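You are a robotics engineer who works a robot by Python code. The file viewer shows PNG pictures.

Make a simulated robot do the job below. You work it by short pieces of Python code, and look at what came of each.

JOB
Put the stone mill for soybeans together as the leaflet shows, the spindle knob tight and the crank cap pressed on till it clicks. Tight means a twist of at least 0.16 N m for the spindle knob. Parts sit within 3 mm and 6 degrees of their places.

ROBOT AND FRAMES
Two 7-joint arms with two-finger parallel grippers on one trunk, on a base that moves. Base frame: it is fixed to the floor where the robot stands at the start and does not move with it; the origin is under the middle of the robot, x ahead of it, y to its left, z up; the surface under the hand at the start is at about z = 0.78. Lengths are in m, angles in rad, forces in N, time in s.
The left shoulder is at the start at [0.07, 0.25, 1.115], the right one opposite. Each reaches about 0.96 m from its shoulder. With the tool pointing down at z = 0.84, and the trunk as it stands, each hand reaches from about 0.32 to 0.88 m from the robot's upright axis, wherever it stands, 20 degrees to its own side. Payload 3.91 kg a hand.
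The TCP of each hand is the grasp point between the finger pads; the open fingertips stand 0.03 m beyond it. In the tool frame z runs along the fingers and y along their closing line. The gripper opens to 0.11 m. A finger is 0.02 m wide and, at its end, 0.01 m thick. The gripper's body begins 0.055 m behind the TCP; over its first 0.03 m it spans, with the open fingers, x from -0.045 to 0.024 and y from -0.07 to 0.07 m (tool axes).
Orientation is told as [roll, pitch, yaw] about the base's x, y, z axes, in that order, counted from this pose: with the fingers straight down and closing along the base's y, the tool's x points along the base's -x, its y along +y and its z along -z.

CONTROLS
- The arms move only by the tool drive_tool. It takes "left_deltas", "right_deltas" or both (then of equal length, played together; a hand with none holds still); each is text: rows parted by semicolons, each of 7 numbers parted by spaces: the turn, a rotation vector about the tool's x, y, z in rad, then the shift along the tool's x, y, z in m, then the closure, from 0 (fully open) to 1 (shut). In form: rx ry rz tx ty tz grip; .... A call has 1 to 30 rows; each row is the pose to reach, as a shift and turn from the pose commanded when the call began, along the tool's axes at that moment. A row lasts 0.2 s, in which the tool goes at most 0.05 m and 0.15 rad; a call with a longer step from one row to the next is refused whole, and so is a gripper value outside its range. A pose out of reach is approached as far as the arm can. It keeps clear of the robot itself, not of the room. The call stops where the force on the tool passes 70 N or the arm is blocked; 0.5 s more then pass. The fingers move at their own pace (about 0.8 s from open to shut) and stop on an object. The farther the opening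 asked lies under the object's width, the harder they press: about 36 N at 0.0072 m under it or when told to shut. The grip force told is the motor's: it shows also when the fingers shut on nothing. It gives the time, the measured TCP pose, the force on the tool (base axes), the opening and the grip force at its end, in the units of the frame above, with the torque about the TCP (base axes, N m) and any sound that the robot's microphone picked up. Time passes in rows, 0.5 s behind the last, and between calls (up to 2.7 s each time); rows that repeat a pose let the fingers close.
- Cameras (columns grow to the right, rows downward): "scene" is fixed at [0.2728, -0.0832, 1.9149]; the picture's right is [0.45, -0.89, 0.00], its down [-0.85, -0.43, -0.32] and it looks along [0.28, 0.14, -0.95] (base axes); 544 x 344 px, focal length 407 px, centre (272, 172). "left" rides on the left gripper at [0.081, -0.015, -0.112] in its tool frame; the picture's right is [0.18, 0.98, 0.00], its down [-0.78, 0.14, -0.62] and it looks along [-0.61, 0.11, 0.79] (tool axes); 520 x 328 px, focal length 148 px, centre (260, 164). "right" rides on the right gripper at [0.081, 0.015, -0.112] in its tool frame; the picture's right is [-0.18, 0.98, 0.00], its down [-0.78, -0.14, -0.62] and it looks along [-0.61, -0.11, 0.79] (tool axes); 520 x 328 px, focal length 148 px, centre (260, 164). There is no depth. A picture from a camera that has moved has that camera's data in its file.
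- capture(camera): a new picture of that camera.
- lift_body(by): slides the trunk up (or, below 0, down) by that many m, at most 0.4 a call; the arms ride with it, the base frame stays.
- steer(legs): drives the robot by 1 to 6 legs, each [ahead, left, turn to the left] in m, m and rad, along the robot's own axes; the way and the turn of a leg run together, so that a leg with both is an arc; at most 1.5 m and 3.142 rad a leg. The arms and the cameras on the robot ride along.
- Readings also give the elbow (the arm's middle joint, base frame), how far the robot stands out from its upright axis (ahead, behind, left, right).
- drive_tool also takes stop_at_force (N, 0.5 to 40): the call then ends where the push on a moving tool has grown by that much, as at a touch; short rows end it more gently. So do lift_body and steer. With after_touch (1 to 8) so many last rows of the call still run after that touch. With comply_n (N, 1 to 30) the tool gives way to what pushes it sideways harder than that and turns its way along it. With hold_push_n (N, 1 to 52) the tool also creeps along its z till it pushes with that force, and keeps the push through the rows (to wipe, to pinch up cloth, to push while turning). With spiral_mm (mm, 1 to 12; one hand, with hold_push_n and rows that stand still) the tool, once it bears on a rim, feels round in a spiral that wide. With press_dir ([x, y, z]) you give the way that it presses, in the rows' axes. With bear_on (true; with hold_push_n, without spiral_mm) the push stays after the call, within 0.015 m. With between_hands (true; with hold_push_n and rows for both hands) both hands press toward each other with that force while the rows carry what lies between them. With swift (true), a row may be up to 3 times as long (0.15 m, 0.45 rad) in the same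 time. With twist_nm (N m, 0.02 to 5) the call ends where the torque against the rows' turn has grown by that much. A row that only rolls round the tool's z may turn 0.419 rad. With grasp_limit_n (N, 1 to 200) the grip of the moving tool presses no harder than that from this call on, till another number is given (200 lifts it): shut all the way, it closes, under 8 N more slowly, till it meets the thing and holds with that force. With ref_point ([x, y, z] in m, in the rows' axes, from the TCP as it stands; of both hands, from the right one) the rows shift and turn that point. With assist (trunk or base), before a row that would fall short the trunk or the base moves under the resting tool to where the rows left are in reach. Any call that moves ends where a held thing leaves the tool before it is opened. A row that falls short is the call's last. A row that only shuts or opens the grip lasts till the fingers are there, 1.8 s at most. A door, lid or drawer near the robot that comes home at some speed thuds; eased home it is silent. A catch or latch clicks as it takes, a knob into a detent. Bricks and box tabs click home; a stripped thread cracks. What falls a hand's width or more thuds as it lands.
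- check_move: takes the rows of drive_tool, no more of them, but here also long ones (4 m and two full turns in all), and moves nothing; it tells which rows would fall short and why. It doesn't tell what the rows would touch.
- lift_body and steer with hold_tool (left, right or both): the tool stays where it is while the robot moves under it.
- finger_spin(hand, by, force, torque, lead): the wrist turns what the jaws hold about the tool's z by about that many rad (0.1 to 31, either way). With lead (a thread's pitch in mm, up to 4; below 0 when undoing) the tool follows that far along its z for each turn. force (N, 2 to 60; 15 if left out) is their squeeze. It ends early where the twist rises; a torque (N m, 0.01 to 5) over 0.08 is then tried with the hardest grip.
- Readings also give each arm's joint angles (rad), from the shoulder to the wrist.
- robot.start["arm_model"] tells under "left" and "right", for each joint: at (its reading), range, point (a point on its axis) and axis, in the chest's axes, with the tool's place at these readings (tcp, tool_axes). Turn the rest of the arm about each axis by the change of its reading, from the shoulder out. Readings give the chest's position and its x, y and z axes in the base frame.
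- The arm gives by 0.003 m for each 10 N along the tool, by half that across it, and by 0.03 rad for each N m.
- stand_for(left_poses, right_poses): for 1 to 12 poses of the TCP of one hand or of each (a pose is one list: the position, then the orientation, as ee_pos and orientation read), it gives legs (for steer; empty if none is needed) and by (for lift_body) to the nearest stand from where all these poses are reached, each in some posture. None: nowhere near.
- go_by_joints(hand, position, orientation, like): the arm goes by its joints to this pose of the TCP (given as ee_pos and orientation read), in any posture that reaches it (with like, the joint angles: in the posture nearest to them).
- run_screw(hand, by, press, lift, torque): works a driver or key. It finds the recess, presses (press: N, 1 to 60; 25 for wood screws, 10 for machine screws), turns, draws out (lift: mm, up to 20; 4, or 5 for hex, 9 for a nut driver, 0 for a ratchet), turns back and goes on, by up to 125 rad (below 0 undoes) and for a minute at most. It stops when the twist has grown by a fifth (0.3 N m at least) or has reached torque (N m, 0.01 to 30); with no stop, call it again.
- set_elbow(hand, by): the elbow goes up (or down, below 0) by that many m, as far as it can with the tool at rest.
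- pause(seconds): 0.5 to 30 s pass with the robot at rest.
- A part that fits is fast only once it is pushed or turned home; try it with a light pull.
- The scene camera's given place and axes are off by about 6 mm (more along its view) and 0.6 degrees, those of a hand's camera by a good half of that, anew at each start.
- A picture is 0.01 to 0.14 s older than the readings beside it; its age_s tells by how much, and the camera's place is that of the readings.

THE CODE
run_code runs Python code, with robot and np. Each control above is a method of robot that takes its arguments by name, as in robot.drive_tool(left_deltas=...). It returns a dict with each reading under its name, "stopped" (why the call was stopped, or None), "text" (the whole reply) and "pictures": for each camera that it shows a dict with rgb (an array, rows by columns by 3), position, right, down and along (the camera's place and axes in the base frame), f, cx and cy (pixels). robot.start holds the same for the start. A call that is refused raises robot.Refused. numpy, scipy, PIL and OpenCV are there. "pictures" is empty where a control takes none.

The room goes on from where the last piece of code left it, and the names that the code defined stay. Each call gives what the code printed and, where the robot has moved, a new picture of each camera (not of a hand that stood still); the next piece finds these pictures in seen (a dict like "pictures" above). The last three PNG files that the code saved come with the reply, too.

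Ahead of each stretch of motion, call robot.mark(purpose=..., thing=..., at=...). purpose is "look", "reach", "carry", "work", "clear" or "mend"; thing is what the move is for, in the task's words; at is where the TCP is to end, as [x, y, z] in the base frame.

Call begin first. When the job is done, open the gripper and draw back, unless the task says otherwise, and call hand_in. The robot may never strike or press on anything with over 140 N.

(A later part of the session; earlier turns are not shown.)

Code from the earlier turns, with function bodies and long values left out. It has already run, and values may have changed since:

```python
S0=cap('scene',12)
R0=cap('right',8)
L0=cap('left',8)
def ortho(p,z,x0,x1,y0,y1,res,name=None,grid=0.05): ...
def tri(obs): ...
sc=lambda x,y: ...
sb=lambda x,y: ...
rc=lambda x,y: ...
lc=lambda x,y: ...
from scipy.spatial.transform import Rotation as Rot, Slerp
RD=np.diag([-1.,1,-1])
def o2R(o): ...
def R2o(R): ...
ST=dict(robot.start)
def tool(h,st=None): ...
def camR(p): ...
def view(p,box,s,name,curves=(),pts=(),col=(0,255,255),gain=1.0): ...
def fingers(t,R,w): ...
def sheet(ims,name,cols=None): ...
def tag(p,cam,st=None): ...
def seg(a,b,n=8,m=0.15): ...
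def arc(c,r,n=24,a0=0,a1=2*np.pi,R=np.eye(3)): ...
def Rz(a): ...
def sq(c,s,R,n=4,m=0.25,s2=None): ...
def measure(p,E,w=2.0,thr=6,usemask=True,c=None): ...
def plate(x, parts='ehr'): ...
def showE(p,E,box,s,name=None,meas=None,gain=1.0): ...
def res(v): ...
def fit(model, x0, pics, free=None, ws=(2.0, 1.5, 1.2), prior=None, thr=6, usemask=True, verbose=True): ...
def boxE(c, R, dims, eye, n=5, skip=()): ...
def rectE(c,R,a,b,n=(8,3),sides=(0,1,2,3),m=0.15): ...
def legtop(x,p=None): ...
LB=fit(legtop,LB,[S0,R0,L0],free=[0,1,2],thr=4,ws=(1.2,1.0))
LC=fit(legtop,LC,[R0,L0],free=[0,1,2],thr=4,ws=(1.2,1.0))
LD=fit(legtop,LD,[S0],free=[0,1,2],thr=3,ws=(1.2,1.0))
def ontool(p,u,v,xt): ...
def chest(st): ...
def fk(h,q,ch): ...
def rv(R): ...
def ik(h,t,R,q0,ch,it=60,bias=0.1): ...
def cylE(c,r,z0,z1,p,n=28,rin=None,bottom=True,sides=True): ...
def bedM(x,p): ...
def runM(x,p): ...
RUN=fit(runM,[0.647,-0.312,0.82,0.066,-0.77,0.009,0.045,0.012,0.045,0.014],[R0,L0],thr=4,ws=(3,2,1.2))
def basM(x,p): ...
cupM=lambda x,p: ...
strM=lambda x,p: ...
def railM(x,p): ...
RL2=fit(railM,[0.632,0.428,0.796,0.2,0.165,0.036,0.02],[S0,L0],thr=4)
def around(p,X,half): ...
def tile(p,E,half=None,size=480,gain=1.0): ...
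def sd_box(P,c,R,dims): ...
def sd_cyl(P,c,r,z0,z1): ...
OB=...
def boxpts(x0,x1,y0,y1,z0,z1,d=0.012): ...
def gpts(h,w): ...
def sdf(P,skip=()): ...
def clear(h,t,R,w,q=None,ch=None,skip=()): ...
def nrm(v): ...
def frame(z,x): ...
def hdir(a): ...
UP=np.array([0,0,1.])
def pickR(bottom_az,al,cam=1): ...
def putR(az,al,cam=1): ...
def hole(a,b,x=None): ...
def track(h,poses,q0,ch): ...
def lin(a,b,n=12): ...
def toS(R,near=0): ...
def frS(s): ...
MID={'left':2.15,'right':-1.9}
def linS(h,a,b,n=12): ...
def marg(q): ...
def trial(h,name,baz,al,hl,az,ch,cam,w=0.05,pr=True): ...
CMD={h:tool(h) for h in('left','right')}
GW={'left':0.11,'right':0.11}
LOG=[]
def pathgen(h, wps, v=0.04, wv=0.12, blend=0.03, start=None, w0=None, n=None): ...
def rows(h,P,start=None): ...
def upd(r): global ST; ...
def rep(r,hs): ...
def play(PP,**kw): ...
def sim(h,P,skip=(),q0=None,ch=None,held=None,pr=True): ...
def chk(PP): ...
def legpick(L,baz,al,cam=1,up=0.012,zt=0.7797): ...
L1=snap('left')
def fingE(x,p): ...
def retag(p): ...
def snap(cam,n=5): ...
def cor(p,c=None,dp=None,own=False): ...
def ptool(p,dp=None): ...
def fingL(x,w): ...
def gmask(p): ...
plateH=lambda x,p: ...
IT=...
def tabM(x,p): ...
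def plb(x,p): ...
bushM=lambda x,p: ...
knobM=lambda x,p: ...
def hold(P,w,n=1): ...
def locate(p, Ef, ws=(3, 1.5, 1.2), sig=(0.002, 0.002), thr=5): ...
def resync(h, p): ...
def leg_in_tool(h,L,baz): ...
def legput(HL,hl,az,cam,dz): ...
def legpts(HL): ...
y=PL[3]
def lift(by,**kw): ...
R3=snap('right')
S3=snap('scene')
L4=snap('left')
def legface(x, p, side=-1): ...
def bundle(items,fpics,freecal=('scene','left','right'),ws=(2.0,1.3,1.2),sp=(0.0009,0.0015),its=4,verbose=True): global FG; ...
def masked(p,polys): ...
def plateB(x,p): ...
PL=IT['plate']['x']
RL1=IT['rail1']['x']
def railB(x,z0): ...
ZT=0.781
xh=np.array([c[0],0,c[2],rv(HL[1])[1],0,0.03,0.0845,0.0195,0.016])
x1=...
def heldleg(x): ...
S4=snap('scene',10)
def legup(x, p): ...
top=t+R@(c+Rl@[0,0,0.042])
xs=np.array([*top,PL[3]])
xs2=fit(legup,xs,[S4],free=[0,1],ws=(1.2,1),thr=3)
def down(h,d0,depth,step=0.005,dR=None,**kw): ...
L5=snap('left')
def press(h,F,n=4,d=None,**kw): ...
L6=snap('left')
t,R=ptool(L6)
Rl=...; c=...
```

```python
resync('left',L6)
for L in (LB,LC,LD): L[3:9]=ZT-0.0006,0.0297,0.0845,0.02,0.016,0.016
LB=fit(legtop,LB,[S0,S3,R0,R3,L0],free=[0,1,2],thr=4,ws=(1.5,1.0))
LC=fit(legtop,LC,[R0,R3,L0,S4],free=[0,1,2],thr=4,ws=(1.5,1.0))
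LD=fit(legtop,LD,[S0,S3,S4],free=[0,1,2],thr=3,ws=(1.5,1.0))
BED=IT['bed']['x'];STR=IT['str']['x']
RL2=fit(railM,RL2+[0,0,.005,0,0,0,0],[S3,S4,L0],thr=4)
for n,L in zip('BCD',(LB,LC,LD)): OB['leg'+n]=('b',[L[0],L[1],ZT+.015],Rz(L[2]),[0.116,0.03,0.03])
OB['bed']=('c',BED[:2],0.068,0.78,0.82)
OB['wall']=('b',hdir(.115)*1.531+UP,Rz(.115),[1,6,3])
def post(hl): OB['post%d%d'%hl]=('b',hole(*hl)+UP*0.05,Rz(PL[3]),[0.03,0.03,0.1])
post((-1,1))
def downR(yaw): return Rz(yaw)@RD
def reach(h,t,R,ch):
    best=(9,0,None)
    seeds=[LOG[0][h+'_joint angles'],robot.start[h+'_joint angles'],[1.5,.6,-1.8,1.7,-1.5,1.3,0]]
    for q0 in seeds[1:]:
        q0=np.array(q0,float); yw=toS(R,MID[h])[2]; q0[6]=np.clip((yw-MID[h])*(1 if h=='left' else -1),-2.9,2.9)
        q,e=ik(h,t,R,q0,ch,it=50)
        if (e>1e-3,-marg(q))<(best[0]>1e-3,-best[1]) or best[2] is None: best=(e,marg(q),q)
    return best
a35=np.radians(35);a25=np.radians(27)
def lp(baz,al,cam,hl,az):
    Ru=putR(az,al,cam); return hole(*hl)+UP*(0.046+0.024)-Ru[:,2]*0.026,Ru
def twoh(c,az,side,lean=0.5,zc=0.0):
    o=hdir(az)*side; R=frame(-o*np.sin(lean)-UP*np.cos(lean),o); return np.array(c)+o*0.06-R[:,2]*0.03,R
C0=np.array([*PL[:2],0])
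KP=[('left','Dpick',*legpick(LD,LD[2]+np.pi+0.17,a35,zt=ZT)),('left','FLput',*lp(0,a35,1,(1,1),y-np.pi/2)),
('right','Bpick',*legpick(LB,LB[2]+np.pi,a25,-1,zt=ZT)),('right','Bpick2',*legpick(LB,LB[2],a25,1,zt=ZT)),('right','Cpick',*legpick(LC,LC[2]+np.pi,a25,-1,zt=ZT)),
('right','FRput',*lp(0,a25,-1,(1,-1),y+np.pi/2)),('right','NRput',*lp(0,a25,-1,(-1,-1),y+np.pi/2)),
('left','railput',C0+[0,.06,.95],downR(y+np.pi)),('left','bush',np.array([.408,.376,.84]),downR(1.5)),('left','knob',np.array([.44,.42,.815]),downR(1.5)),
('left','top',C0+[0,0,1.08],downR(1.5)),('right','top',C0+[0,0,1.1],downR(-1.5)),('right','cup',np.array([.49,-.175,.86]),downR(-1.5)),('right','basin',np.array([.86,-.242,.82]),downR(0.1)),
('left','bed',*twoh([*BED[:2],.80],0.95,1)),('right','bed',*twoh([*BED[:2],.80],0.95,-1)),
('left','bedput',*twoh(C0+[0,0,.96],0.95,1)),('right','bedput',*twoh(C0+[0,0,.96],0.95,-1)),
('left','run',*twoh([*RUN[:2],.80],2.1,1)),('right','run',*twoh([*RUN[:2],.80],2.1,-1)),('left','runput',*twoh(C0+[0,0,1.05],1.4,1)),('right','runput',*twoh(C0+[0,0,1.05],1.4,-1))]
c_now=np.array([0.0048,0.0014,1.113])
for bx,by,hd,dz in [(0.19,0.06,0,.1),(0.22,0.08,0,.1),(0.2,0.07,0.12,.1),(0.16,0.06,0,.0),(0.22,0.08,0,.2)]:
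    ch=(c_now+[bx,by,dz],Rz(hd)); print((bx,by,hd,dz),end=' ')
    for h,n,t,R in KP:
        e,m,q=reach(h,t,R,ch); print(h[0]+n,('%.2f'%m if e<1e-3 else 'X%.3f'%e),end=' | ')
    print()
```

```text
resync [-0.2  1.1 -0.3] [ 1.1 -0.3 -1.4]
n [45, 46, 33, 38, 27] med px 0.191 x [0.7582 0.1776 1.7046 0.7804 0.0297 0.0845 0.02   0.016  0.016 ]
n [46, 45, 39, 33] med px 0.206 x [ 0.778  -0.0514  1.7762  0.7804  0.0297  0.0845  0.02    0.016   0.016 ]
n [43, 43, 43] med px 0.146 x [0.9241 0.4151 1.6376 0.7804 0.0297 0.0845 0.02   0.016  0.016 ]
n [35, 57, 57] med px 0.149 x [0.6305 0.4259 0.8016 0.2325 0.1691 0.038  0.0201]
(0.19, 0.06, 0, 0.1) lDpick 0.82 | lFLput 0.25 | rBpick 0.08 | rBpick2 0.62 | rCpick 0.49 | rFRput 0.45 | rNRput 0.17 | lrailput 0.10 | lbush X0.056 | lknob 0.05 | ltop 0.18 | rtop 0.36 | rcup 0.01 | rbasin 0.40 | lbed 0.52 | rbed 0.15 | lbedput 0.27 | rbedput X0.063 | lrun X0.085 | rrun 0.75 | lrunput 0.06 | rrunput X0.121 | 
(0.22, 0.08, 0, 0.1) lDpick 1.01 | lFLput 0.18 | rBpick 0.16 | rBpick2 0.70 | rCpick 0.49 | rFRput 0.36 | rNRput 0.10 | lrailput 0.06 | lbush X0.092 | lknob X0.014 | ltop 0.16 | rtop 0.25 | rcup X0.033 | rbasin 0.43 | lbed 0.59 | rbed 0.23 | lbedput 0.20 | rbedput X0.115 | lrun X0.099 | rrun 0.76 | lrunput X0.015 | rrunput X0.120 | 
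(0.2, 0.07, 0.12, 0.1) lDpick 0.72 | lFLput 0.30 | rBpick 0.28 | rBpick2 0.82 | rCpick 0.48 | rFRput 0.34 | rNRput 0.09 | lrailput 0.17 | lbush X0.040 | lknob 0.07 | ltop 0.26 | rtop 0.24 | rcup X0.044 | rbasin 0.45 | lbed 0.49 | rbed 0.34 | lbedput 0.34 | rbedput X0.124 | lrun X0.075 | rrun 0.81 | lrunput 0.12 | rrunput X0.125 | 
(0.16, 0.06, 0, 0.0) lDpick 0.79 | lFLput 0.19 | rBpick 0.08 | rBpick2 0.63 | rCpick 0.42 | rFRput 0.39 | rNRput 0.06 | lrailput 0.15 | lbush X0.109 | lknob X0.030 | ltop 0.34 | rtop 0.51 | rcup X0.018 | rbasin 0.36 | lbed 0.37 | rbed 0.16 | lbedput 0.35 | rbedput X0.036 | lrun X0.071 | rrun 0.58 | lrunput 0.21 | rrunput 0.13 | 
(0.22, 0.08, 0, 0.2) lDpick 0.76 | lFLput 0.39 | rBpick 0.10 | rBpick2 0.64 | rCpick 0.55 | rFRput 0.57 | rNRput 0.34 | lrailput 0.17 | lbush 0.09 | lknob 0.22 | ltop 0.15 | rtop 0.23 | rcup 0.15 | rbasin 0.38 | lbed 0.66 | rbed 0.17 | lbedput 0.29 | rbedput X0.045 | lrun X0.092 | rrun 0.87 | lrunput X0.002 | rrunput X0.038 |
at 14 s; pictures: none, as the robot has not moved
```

```python
for bx,by,hd,dz in [(0.16,0.05,0,.1),(0.16,0.05,0.06,.1),(0.16,0.07,0.0,.1),(0.17,0.06,0.05,.13)]:
    ch=(c_now+[bx,by,dz],Rz(hd)); print((bx,by,hd,dz),end=' ')
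    for h,n,t,R in KP[:8]+KP[12:16]:
        e,m,q=reach(h,t,R,ch); print(h[0]+n,('%.2f'%m if e<1e-3 else 'X%.3f'%e),end=' | ')
    print()
t,R=CMD['left']
P=[(t,R,0.05)]+pathgen('left',[(t-hdir(y)*0.02+UP*0.06,R,0.05),(t+np.array([0.02,0.08,0.13]),frS([0,-0.3,0.6]),0.05),(np.array([0.72,0.40,0.96]),legpick(LD,LD[2]+np.pi+0.17,a35)[1],0.046)],w0=0.05,blend=0.05)
sim('left',P);chk({'left':P})
```

```text
(0.16, 0.05, 0, 0.1) lDpick 0.57 | lFLput 0.33 | rBpick X0.005 | rBpick2 0.57 | rCpick 0.50 | rFRput 0.53 | rNRput 0.23 | lrailput 0.16 | rcup 0.08 | rbasin 0.34 | lbed 0.44 | rbed 0.09 | 
(0.16, 0.05, 0.06, 0.1) lDpick 0.42 | lFLput 0.36 | rBpick 0.09 | rBpick2 0.65 | rCpick 0.49 | rFRput 0.49 | rNRput 0.20 | lrailput 0.20 | rcup 0.05 | rbasin 0.37 | lbed 0.24 | rbed 0.17 | 
(0.16, 0.07, 0.0, 0.1) lDpick 0.63 | lFLput 0.32 | rBpick 0.07 | rBpick2 0.61 | rCpick 0.50 | rFRput 0.52 | rNRput 0.23 | lrailput 0.19 | rcup 0.08 | rbasin 0.31 | lbed 0.46 | rbed 0.15 | 
(0.17, 0.06, 0.05, 0.13) lDpick 0.47 | lFLput 0.38 | rBpick 0.10 | rBpick2 0.65 | rCpick 0.51 | rFRput 0.52 | rNRput 0.24 | lrailput 0.20 | rcup 0.08 | rbasin 0.36 | lbed 0.35 | rbed 0.18 | 
left rows 22 ikerr 0.003 margin 0.01 {'fing': (0.0061, 'post-11', 3), 'body': (0.0374, 'post-11', 0), 'arm': (0.1198, 'post-11', 0)}
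check: every row is in reach
at 14 s; pictures: scene
```

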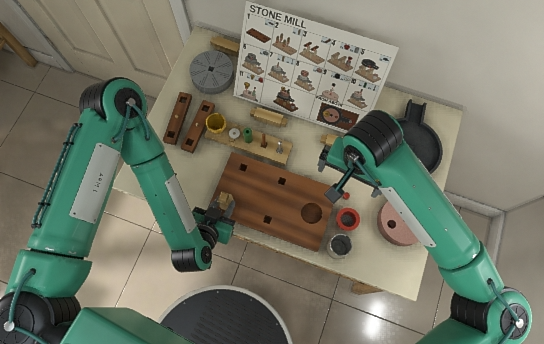

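```python
t,R=CMD['left']
RpD=legpick(LD,LD[2]+np.pi+0.17,a35)[1]
P=[(t,R,0.056)]+pathgen('left',[(t-hdir(y)*0.02+UP*0.085,frS([0,-0.65,0.15]),0.056),(t+np.array([0.05,0.08,0.14]),frS([0,-0.2,0.7]),0.05),(np.array([0.70,0.39,0.95]),RpD,0.046)],w0=0.056,blend=0.035)
sim('left',P);chk({'left':P})
robot.mark(purpose='clear',thing='first post (leg)',at=[0.70,0.39,0.95])
r=play({'left':P})
def drive(legs,**kw):
    b0=np.array(ST['robot x, y, heading']); r=robot.steer(legs=legs,**kw); upd(r); b1=np.array(ST['robot x, y, heading'])
    if 'hold_tool' not in kw:
        D=Rz(b1[2]-b0[2])
        for h in CMD: CMD[h]=(np.array([*b1[:2],0])+D@(CMD[h][0]-[*b0[:2],0]),D@CMD[h][1])
    rep(r,['left','right']); print('base',b1); return r
L7=snap('left');S7=snap('scene')
robot.mark(purpose='reach',thing='second post (leg), far left',at=[0.865,0.46,0.95])
r=drive([[0.165,0.07,0.0]])
L8=snap('left');R8=snap('right');S8=snap('scene')
showE(L8,np.concatenate([legtop(LD),bedM(BED,L8),railM(RL1,0),plate(PL)]),(0,0,520,328),3,'a.png')
```

```text
left rows 22 ikerr 0.003 margin 0.01 {'fing': (0.0111, 'post-11', 2), 'body': (0.0374, 'post-11', 0), 'arm': (0.1198, 'post-11', 0)}
check: every row is in reach
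t 19.5 stopped: None
  left [0.7024 0.3891 0.9412] [0.012 0.617 1.811] dev mm [ 2.4 -0.9 -8.8] mrad [-8.  8. -4.] F [0.6, -0.6, -0.4] T [-0.01, 0.02, 0.03] w 0.047 0.0 q [1.532, 0.93, -1.841, 1.178, -0.845, 1.072, -1.347]
  | left joints allow a turn about the tool's z of: [1.745, -4.538]
t 21.8 stopped: None
  left [0.8676 0.4602 0.9422] [0.009 0.614 1.814] dev mm [ 4.5 -2.3 -7.8] mrad [-5.  6. -2.] F [-0.1, -1.0, 0.7] T [0.0, -0.03, -0.03] w 0.047 0.1 q [1.532, 0.932, -1.841, 1.182, -0.846, 1.07, -1.347]
  right [ 0.7317 -0.0374  1.1459] [-0.002  0.001  0.002] dev mm [ 0.5 -0.7  3.1] mrad [-0.  0. -2.] F [0.1, 0.2, 0.3] T [-0.03, -0.01, -0.04] w 0.1101 0.1 q [1.463, 0.49, -1.114, 1.749, -1.6, 1.988, -1.911]
base [0.1644 0.0694 0.002 ]
at 22 s; pictures: scene, right, left, a.png
```

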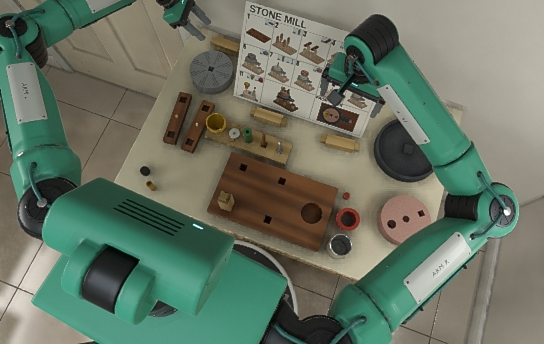

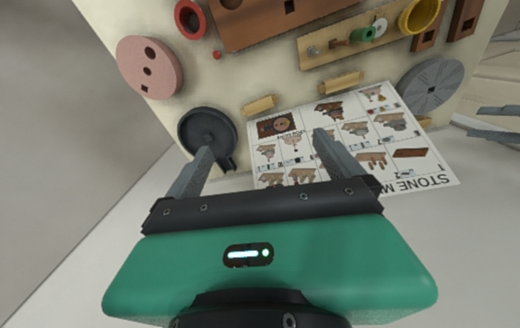

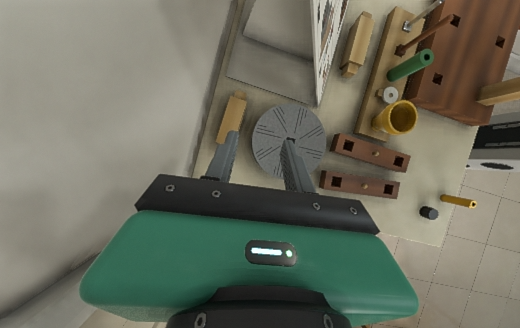

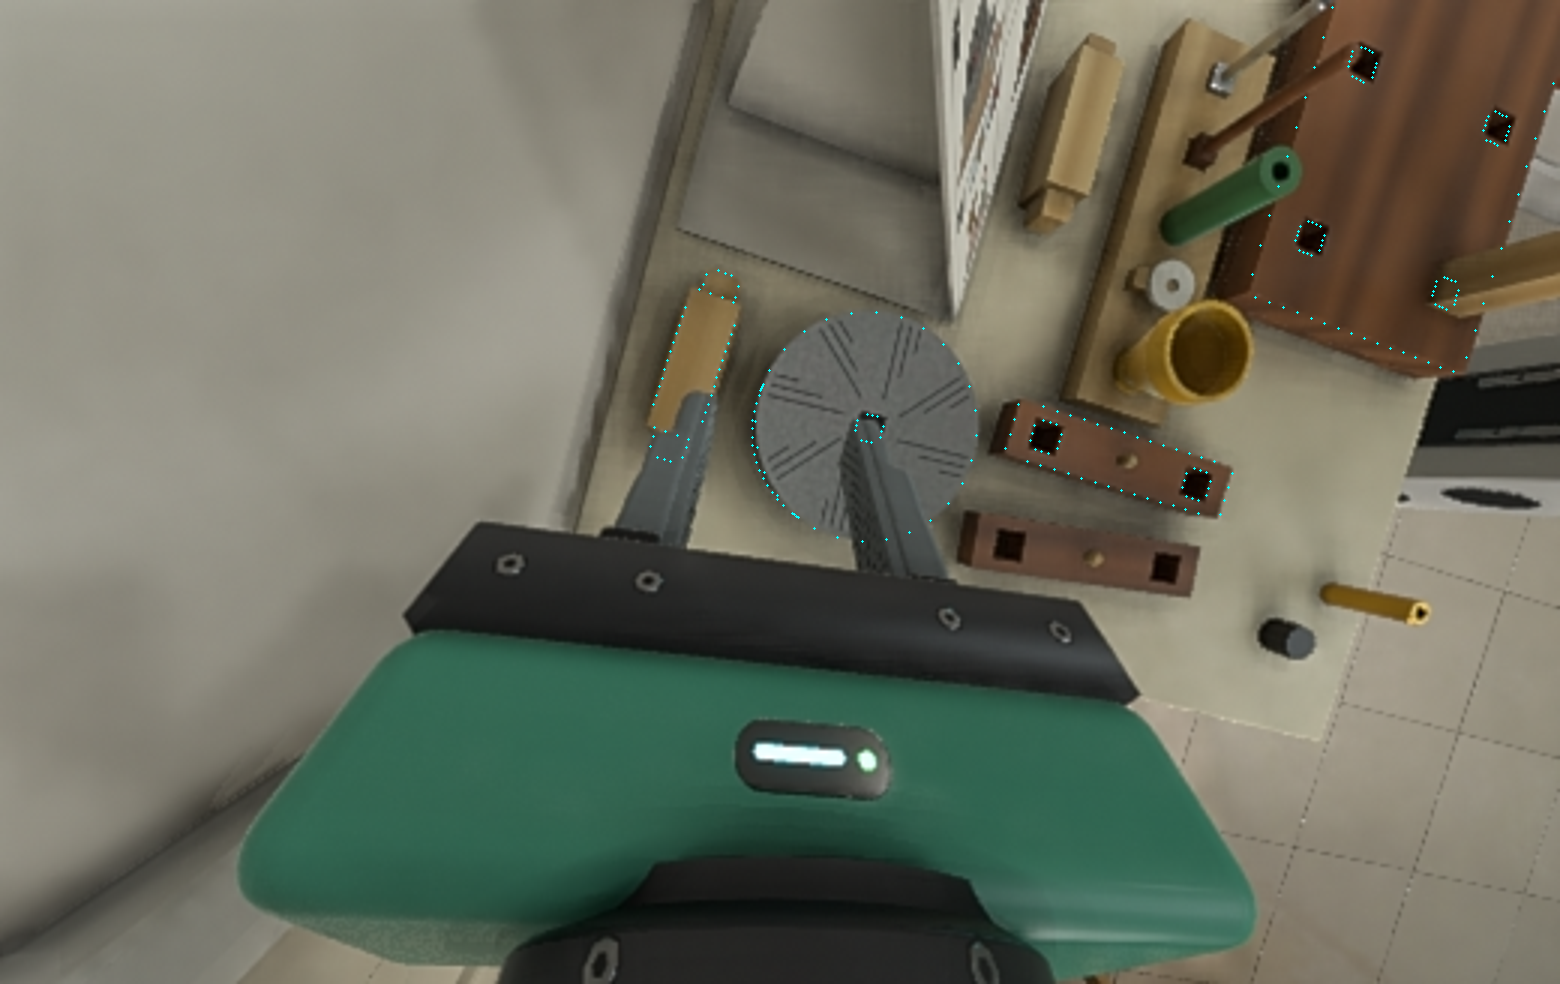

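```python
def postP(hl): return boxpts(-.017,.017,-.017,.017,0,.102)@Rz(PL[3]).T+hole(*hl)
for p in (L7,L8,R8): masked(p,[postP((-1,1))])
masked(S8,[postP((-1,1))])
def statics(p): return np.concatenate([plate(PL),bedM(BED,p),railM(RL1,0),railM(RL2,0)])
for p in (L7,L8,R8): locate(p,statics)
IT['plate']['pics']+=[L7,L8,R8,L5,S8]
IT['rail1']['pics']+=[L7,L8,R8,L4];IT['bed']['pics']+=[L7,L8,R8,S8];IT['str']['pics']+=[R8,S8]
IT['rail2']=dict(name='rail2',model=railM,x=RL2,free=list(range(7)),pics=[S3,S8,L0,L7,L8])
IT['run']=dict(name='run',model=runM,x=RUN,free=list(range(10)),pics=[R0,R3,R8,S8],thr=4)
bundle([IT[k] for k in('plate','bush','rail1','rail2','bed','str','legA','run')],[L0,L1,R0,R3,L8,R8],verbose=2)
PL=IT['plate']['x'];BED=IT['bed']['x'];RL1=IT['rail1']['x'];RL2=IT['rail2']['x'];RUN=IT['run']['x'];STR=IT['str']['x'];BU=IT['bush']['x']
LD=fit(legtop,LD,[S8,L8,L7],free=[0,1,2],thr=3,ws=(1.5,1.0))
LB=fit(legtop,LB,[S8,L7,L8,R8,R0],free=[0,1,2],thr=3,ws=(1.5,1.0))
LC=fit(legtop,LC,[S8,R8,R0],free=[0,1,2],thr=3,ws=(1.5,1.0))
def wl(d,z): return np.array([hdir(.115)*d+hdir(.115+np.pi/2)*s+UP*z for s in(0.05,0.48)])
im=view(cor(L8),(150,20,340,200),6,'a.png',curves=[wl(1.012,.781),wl(1.031,.781)],gain=1.3)
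view(R8,(235,70,475,210),6,None).rotate(180).save('b.png')
view(L7,(0,0,520,260),3,'c.png')
```

```text
dp [0.3 1.  0.7 3.4 0.3 2.6] n 165 med 0.16
dp [ 0.2 -0.3  0.9  6.9  1.5  0.6] n 221 med 0.21
dp [ 0.5 -0.  -0.2  1.6  1.1 -0. ] n 140 med 0.14
median px 0.114 n 3677
scene [ -0.4  -2.9 -12.1  -4.   -1.6  -4.1] +- [1.9 1.5 1.1 1.3 1.6 0.8]
left [ 1.7  0.7  1.1 -2.6  2.3 -7. ] +- [0.1 0.2 0.3 0.7 0.7 0.7]
right [ 0.8 -2.1  3.3  7.5 -1.4 -2.7] +- [0.2 0.3 0.3 1.4 1.1 0.8]
 dp left None [-0.2 -0.8  0.1 -0.1  0.3 -0.2]
 dp right None [ 0.8  0.5  0.2  0.4  0.8 -0.9]
 dp left 1 [-0.9  0.1  0.4 -0.1  0.6 -0.2]
 dp left 2 [-0.1 -0.8  0.6  1.4  1.3  1.3]
 dp left 3 [-0.3 -1.1  0.8  0.8  0.7  0.1]
 dp right 3 [ 0.1  0.9  0.7  0.3  0.3 -0.3]
 dp left 4 [ 0.  -0.  -0.8  0.5 -1.1 -1.6]
 dp left 7 [ 0.6  0.7 -0.2  1.   0.8  1.5]
 dp left 8 [ 0.2 -0.  -0.6  1.1 -0.4 -0.7]
 dp right 8 [-0.   0.2 -0.1  0.4 -0.6 -0.2]
 dp left 5 [-0.3  0.2  0.2  1.5  0.7 -0.8]
plate [0.5243 0.1006 0.8072 0.1223 0.1198 0.0202 0.1697 0.0299 0.0948 0.1098 0.2196 0.7833] +- [0.3 0.3 0.2 0.8 0.1 0.1 0.2 0.1 0.1 0.1 0.2 0.3]
bush [0.4081 0.3759 0.8288 0.0085 0.0049 0.782 ] +- [0.4 0.4 0.3 0.1 0.1]
rail1 [0.6359 0.3569 0.7994 0.1165 0.1696 0.038  0.0202] +- [0.4 0.3 0.3 1.6 0.4 0.2 0.2]
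rail2 [0.631  0.4263 0.7995 0.2326 0.1691 0.0383 0.0201] +- [0.4 0.4 0.3 2.1 0.5 0.3 0.2]
bed [0.8145 0.4091 0.8194 0.0678 0.1817 0.0158] +- [ 0.4  0.4  0.3  0.1 43.5  0.2]
str [ 0.5751 -0.1657  0.8133  0.0322  0.0213] +- [0.4 0.4 0.4 0.1 0.1]
legA [0.4578 0.3139 0.1025 0.7799 0.0298 0.0846 0.0198 0.0161 0.0165] +- [0.4 0.3 2.7 0.6 0.2 0.3 0.3 0.5 0.4]
run [ 0.6431 -0.3052  0.828   0.0678 -0.7558  0.0086  0.0427  0.0114  0.046   0.0152] +- [0.5 0.6 0.4 0.1 3.5 0.1 0.2 0.1 0.3 0.4]
FG [0.0096 0.0299 0.0006 0.0093]
n [43, 30, 45] med px 0.173 x [0.9235 0.4152 1.6389 0.7804 0.0297 0.0845 0.02   0.016  0.016 ]
n [45, 42, 46, 43, 33] med px 0.247 x [0.7586 0.1786 1.7085 0.7804 0.0297 0.0845 0.02   0.016  0.016 ]
n [46, 42, 46] med px 0.199 x [ 0.7789 -0.0518  1.7742  0.7804  0.0297  0.0845  0.02    0.016   0.016 ]
at 22 s; pictures: a.png, b.png, c.png
```

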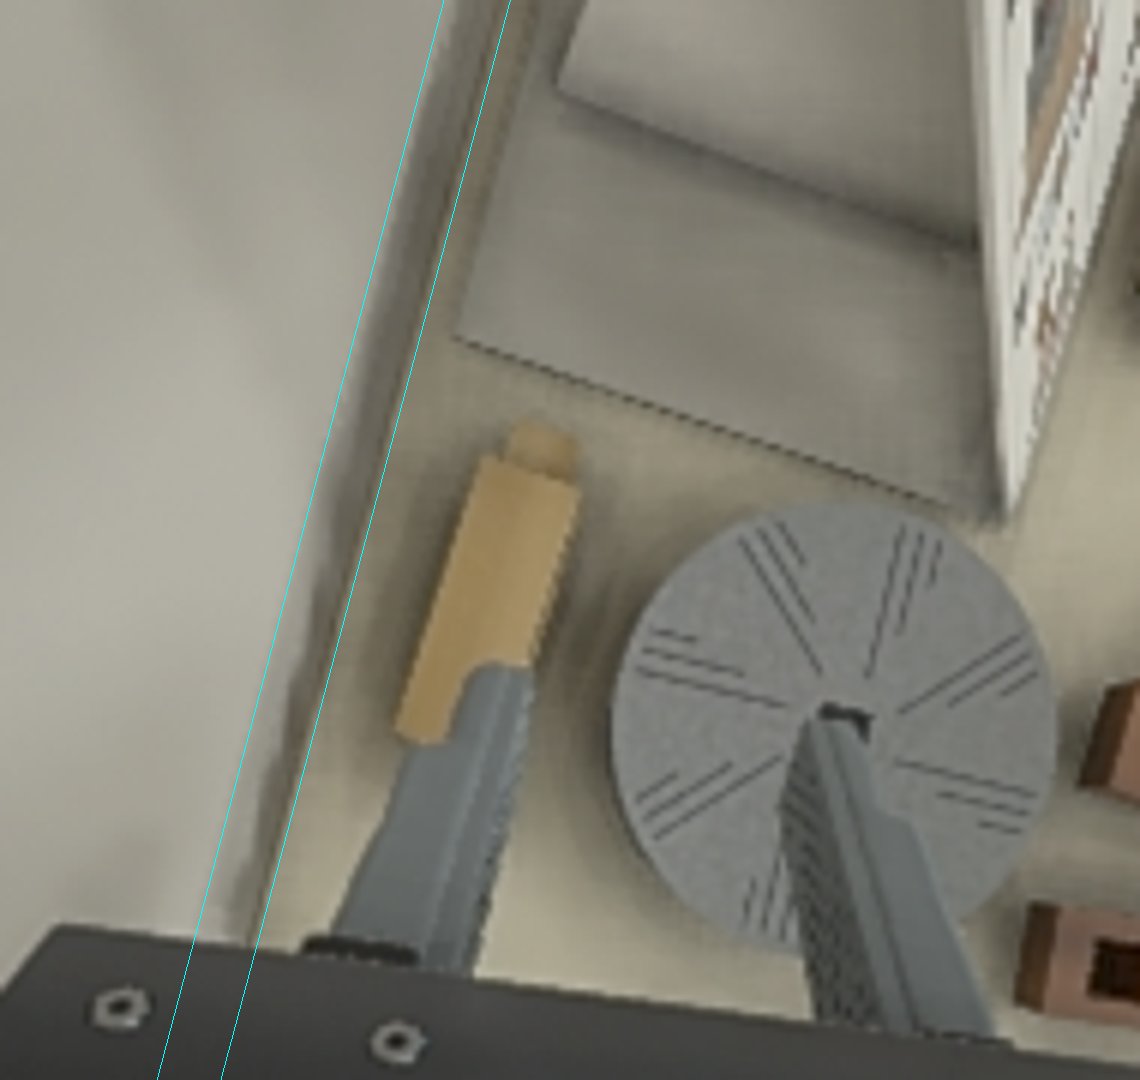

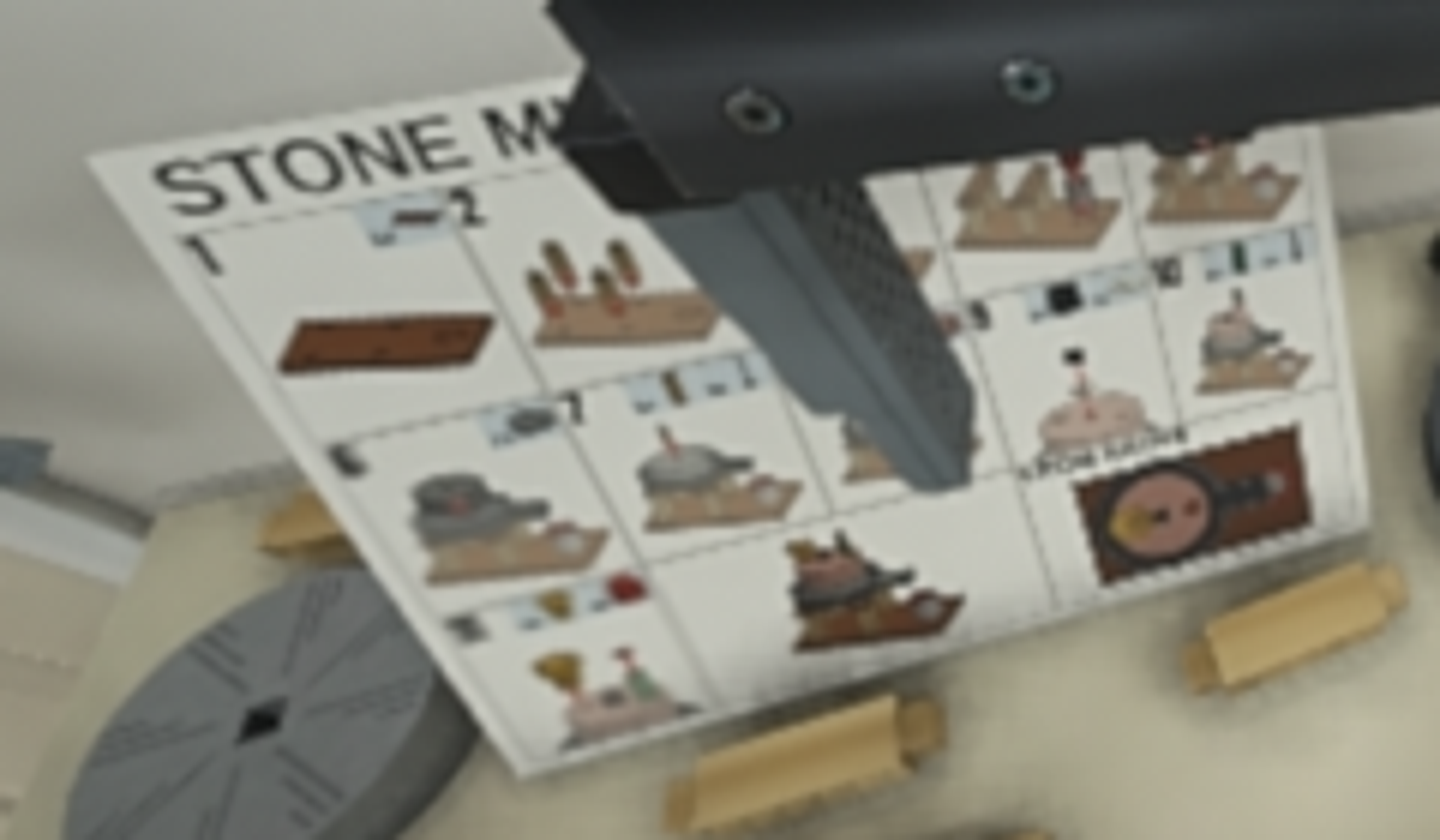

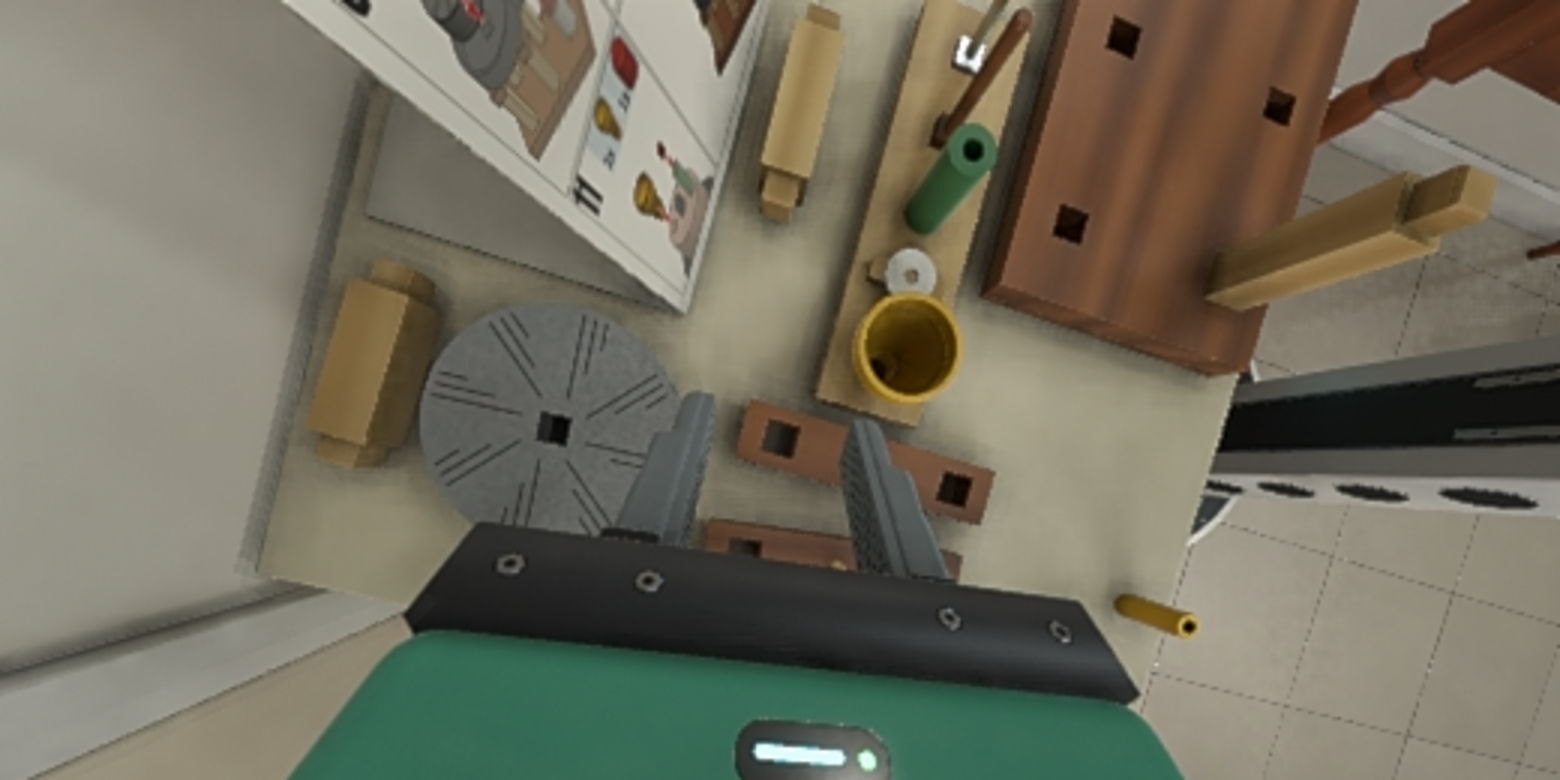

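```python
resync('left',L8);resync('right',R8)
for n,L in zip('BCD',(LB,LC,LD)): OB['leg'+n]=('b',[L[0],L[1],ZT+.015],Rz(L[2]),[0.116,0.03,0.03])
OB['bed']=('c',BED[:2],0.068,0.78,0.82)
def legpick(L,baz,al,cam=1,up=0.008,zt=None,dyaw=0):
    zt=zt or ZT; Rp=pickR(baz+dyaw,al,cam); zc=0.03-(0.0115-0.01*np.sin(al))/np.cos(al)
    return np.array([L[0],L[1],zt+0.015])-hdir(baz)*up-Rp[:,2]*zc,Rp
tp,Rp=legpick(LD,LD[2]+np.pi,a35,1,up=0.012,dyaw=0.15)
pre=tp+UP*0.045-Rp[:,2]*0.01
P=pathgen('left',[(pre,Rp,0.046)]); sim('left',P)
P2=pathgen('left',[(tp,Rp,0.044)],start=(pre,Rp),v=0.02); sim('left',P2); sim('left',P2,skip=('legD','table'))
robot.mark(purpose='reach',thing='second post (leg), far left',at=[float(a) for a in tp])
r=play({'left':P}); L9=snap('left'); masked(L9,[postP((-1,1))]); locate(L9,statics)
LD2=fit(legtop,LD,[L9],free=[0,1,2],thr=3,ws=(1.5,1.0))
showE(L9,np.concatenate([legtop(LD2),bedM(BED,L9)]),(150,40,400,200),6,'a.png',gain=1.3)
```

```text
resync [ 4.1 -2.7 -7.9] [-4.1  6.1 -4.7]
resync [ 0.9 -1.1  1.8] [-0.6  0.8 -2.5]
left rows 4 ikerr 0.000 margin 0.76 {'fing': (0.0197, 'bed', 3), 'body': (0.0119, 'wall', 3), 'arm': (0.0263, 'wall', 3)}
left rows 5 ikerr 0.000 margin 0.63 {'fing': (0.0035, 'table', 4), 'body': (0.0113, 'wall', 4), 'arm': (0.0239, 'wall', 4)}
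left rows 5 ikerr 0.000 margin 0.63 {'fing': (0.0036, 'bed', 3), 'body': (0.0113, 'wall', 4), 'arm': (0.0239, 'wall', 4)}
t 23.0 stopped: None
  left [0.9181 0.4457 0.8662] [0.002 0.615 1.793] dev mm [-0.5  0.1 -1.8] mrad [-4.  1.  3.] F [-0.2, 0.0, 0.5] T [0.0, 0.02, 0.0] w 0.047 0.1 q [1.372, 0.717, -1.778, 0.829, -0.789, 1.098, -1.52]
  | left joints allow a turn about the tool's z of: [1.571, -4.712]
dp [-0.1  0.2  1.5  1.8  0.8  1.1] n 160 med 0.11
n [45] med px 0.199 x [0.9242 0.4149 1.6443 0.7804 0.0297 0.0845 0.02   0.016  0.016 ]
at 23 s; pictures: scene, left, a.png
```

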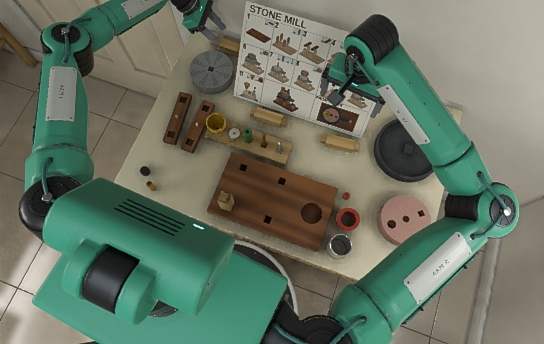

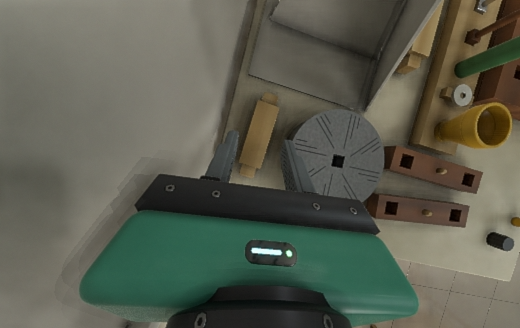

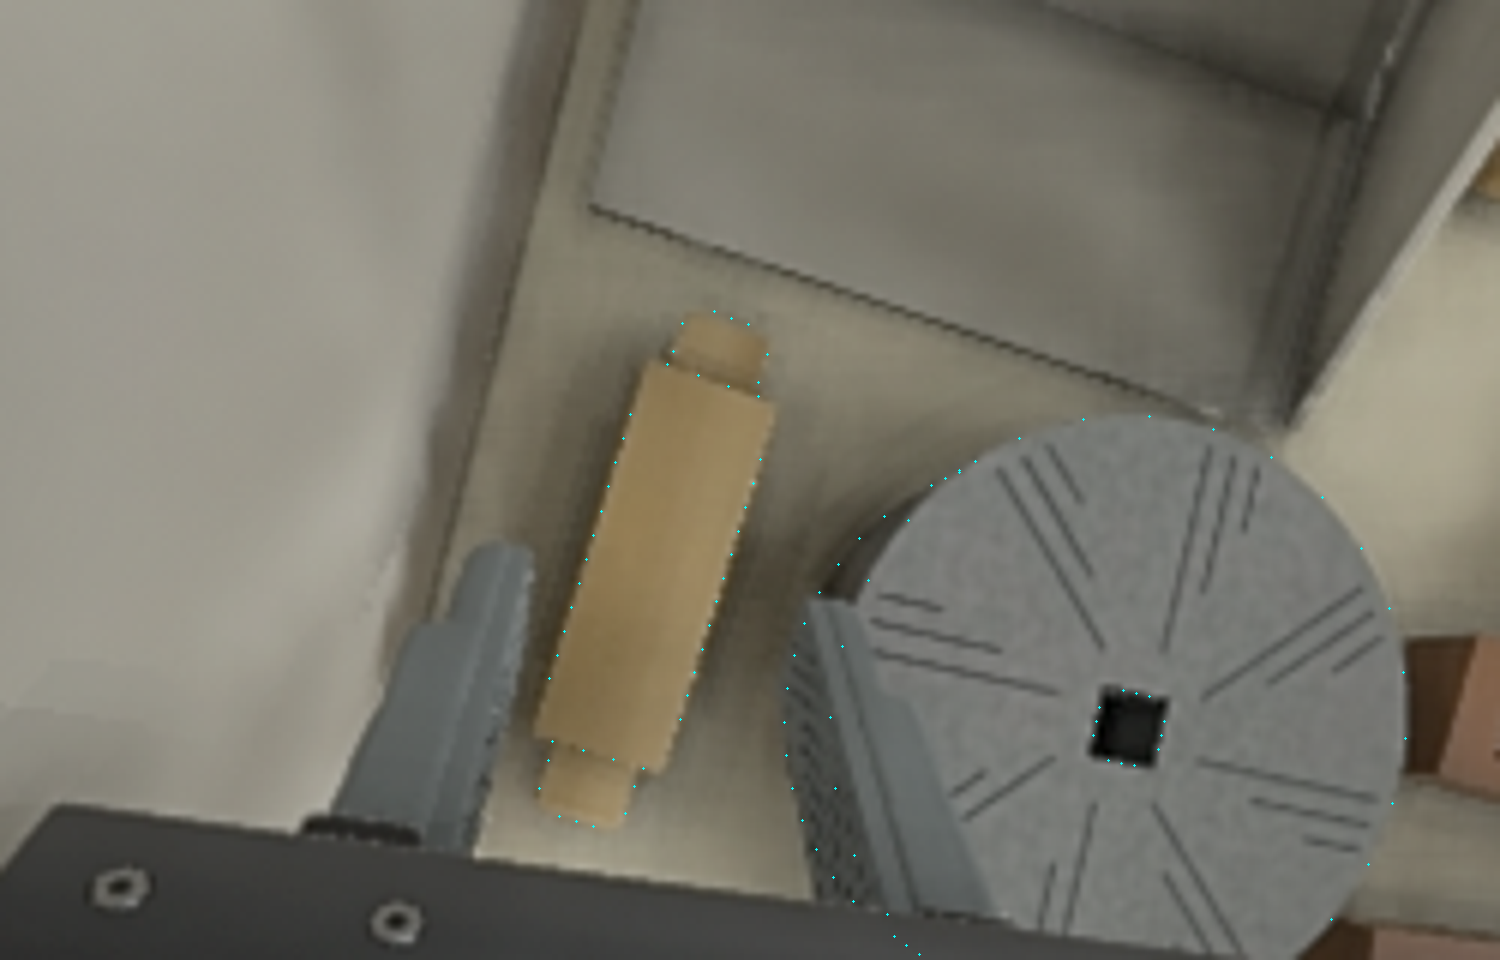

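```python
resync('left',L9); LD=LD2
tp,Rp=legpick(LD,LD[2]+np.pi,a35,1,up=0.012,dyaw=0.145)
P=pathgen('left',[(tp,Rp,0.0435)],v=0.018); sim('left',P,skip=('legD','table'))
r=play({'left':hold(P,0.0,2)})
L10=snap('left'); masked(L10,[postP((-1,1))]); locate(L10,statics); print(ptool(L10)[0]-CMD['left'][0])
def leg_in_tool(t,R,L,baz):
    c=R.T@(np.array([L[0],L[1],ZT+0.015])-t); zl=R.T@(-hdir(baz)); zl[1]=0; zl=nrm(zl); yl=np.array([0,1.,0])
    c0=c-(R.T@(-hdir(baz)))*(c@(R.T@(-hdir(baz))))*0; c0[1]=0
    return c0,np.stack([np.cross(yl,zl),yl,zl],1)
HL=leg_in_tool(*ptool(L10),LD,LD[2]+np.pi+0.145); print(HL)
xh=np.array([*HL[0],rv(HL[1])[1],0,0.0297,0.0845,0.02,0.015])
x1=fit(legface,xh,[L10],free=[0,1,2,3,4],usemask=False,ws=(2,1.2),thr=3,prior=[.001,.001,.001,.005,.02,1,1,1,1])
showE(L10,legface(x1,L10),(200,60,340,200),7,'a.png',gain=1.3)
```

```text
resync [-0.8 -0.1 -0. ] [-3.5  1.7  1.9]
left rows 5 ikerr 0.000 margin 0.63 {'fing': (0.0043, 'bed', 3), 'body': (0.0107, 'wall', 4), 'arm': (0.0234, 'wall', 4)}
t 24.9 stopped: None
  left [0.9233 0.4403 0.8157] [0.    0.609 1.791] dev mm [2.9 0.5 0.9] mrad [2. 0. 2.] F [-0.2, -0.1, 0.0] T [-0.01, 0.0, 0.0] w 0.0291 36.0 q [1.278, 0.635, -1.749, 0.688, -0.777, 1.087, -1.602]
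  | left joints allow a turn about the tool's z of: [1.396, -4.887]
dp [-0.7  0.4 -0.1  1.6  0.8 -0.5] n 126 med 0.18
[0.0013 0.0004 0.0001]
(array([0.0099, 0.    , 0.0299]), array([[-0.5694,  0.    , -0.8221],
       [ 0.    ,  1.    ,  0.    ],
       [ 0.8221,  0.    , -0.5694]]))
n [46] med px 0.105 x [ 0.0108 -0.0002  0.0317 -2.1765 -0.0134  0.0297  0.0845  0.02    0.015 ]
at 25 s; pictures: scene, left, a.png
```

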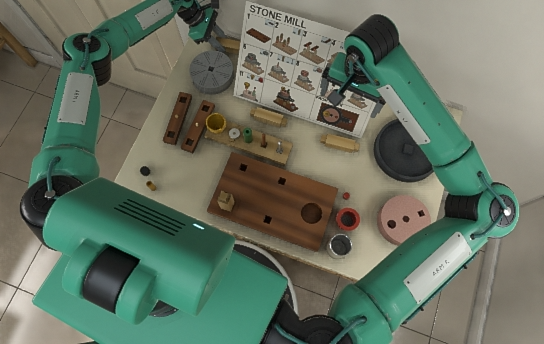

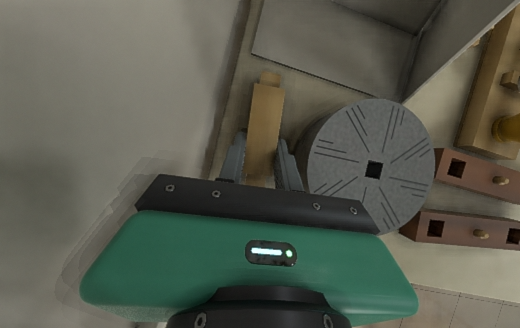

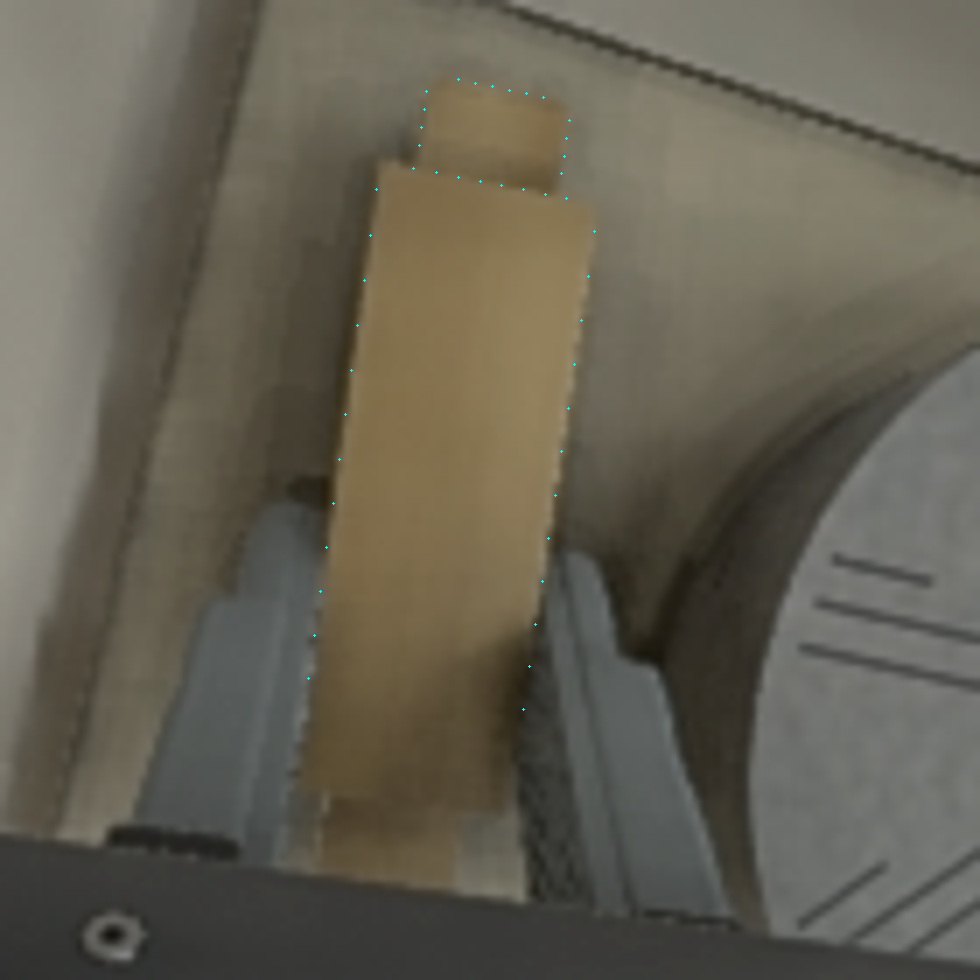

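```python
del OB['legD']
xD=(xh+x1)/2; xD[4]=0; HL=heldleg(xD)
tu,Ru=legput(HL,(1,1),y-np.pi/2,1,0.015+0.008)
t,R=CMD['left']; s0=toS(R,MID['left']); s1=toS(Ru,MID['left']); print(s0,s1,tu)
wps=[(t+[-0.005,0,0.07],s0),(np.array([0.80,0.42,0.97]),s0+(s1-s0)*0.25),(np.array([0.60,0.23,0.985]),s0+(s1-s0)*0.9),(tu+UP*0.03,s1),(tu,s1)]
P=pathgen('left',wps,wv=0.14,v=0.045); sim('left',P,held=legpts(HL),skip=('table',)); print(len(P))
```

```text
[-0.5963 -0.1324  1.7893] [-0.958  -0.1163  4.8332] [0.5743 0.1868 0.8983]
left rows 26 ikerr 0.000 margin 0.26 {'fing': (0.0259, 'bed', 0), 'body': (0.0118, 'wall', 0), 'arm': (0.0248, 'wall', 0), 'held': (0.007, 'plate', 25)}
26
at 25 s; pictures: none, as the robot has not moved
```

```python
chk({'left':P})
robot.mark(purpose='carry',thing='second post (leg)',at=[float(a) for a in tu-UP*0.023])
r=play({'left':P})
def legcheck(h,hl,xg,face=legface,posts=(),show=True):
    p=snap(h); HLg=heldleg(xg); masked(p,[legpts(HLg)@ptool(p)[1].T+ptool(p)[0]]+[postP(q) for q in posts]); locate(p,lambda p:plate(PL))
    x1=fit(face,xg,[p],free=[0,1,2,3,4],usemask=False,ws=(2,1.2),thr=3,prior=[.001,.001,.001,.005,.02,1,1,1,1])
    t,R=ptool(p)
    for x in (xg,x1):
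        c,Rl=heldleg(x); tip=t+R@(c+Rl@[0,0,-0.0573]); W=Rz(PL[3]).T@R@Rl
        print('tip-hole (plate axes, mm)',np.round(Rz(PL[3]).T@(tip-hole(*hl))*1e3,2),'axis',W[:,2],'yaw',(np.arctan2(W[1,0],W[0,0])+np.pi/4)%(np.pi/2)-np.pi/4)
    if show: showE(p,np.concatenate([plate(PL),face(x1,p)]),(110,20,410,200),5,'a.png',gain=1.3)
    return p,x1
L11,x1=legcheck('left',(1,1),xD,posts=[(-1,1)])
```

```text
check: every row is in reach
t 30.5 stopped: None
  left [0.5756 0.1876 0.8967] [ 0.009 -0.964 -1.463] dev mm [ 1.3  0.8 -1.6] mrad [ 2. -5. -6.] F [-0.2, 0.7, -0.1] T [0.01, 0.0, 0.0] w 0.0291 35.4 q [1.614, 0.958, -2.321, 2.21, -0.997, 0.07, 2.059]
  | left joints allow a turn about the tool's z of: [5.411, -3.142]
dp [-0.9  1.5 -0.3  0.  -0.7  0.5] n 83 med 0.12
n [46] med px 0.129 x [ 0.0107 -0.0003  0.0322 -2.1642 -0.0165  0.0297  0.0845  0.02    0.015 ]
tip-hole (plate axes, mm) [2.42 2.9  5.22] axis [-0.0063 -0.0006  1.    ] yaw -0.007314362992960843
tip-hole (plate axes, mm) [1.5  2.62 4.18] axis [ 0.0073 -0.013   0.9999] yaw 0.001987226693082267
at 31 s; pictures: scene, left, a.png
```

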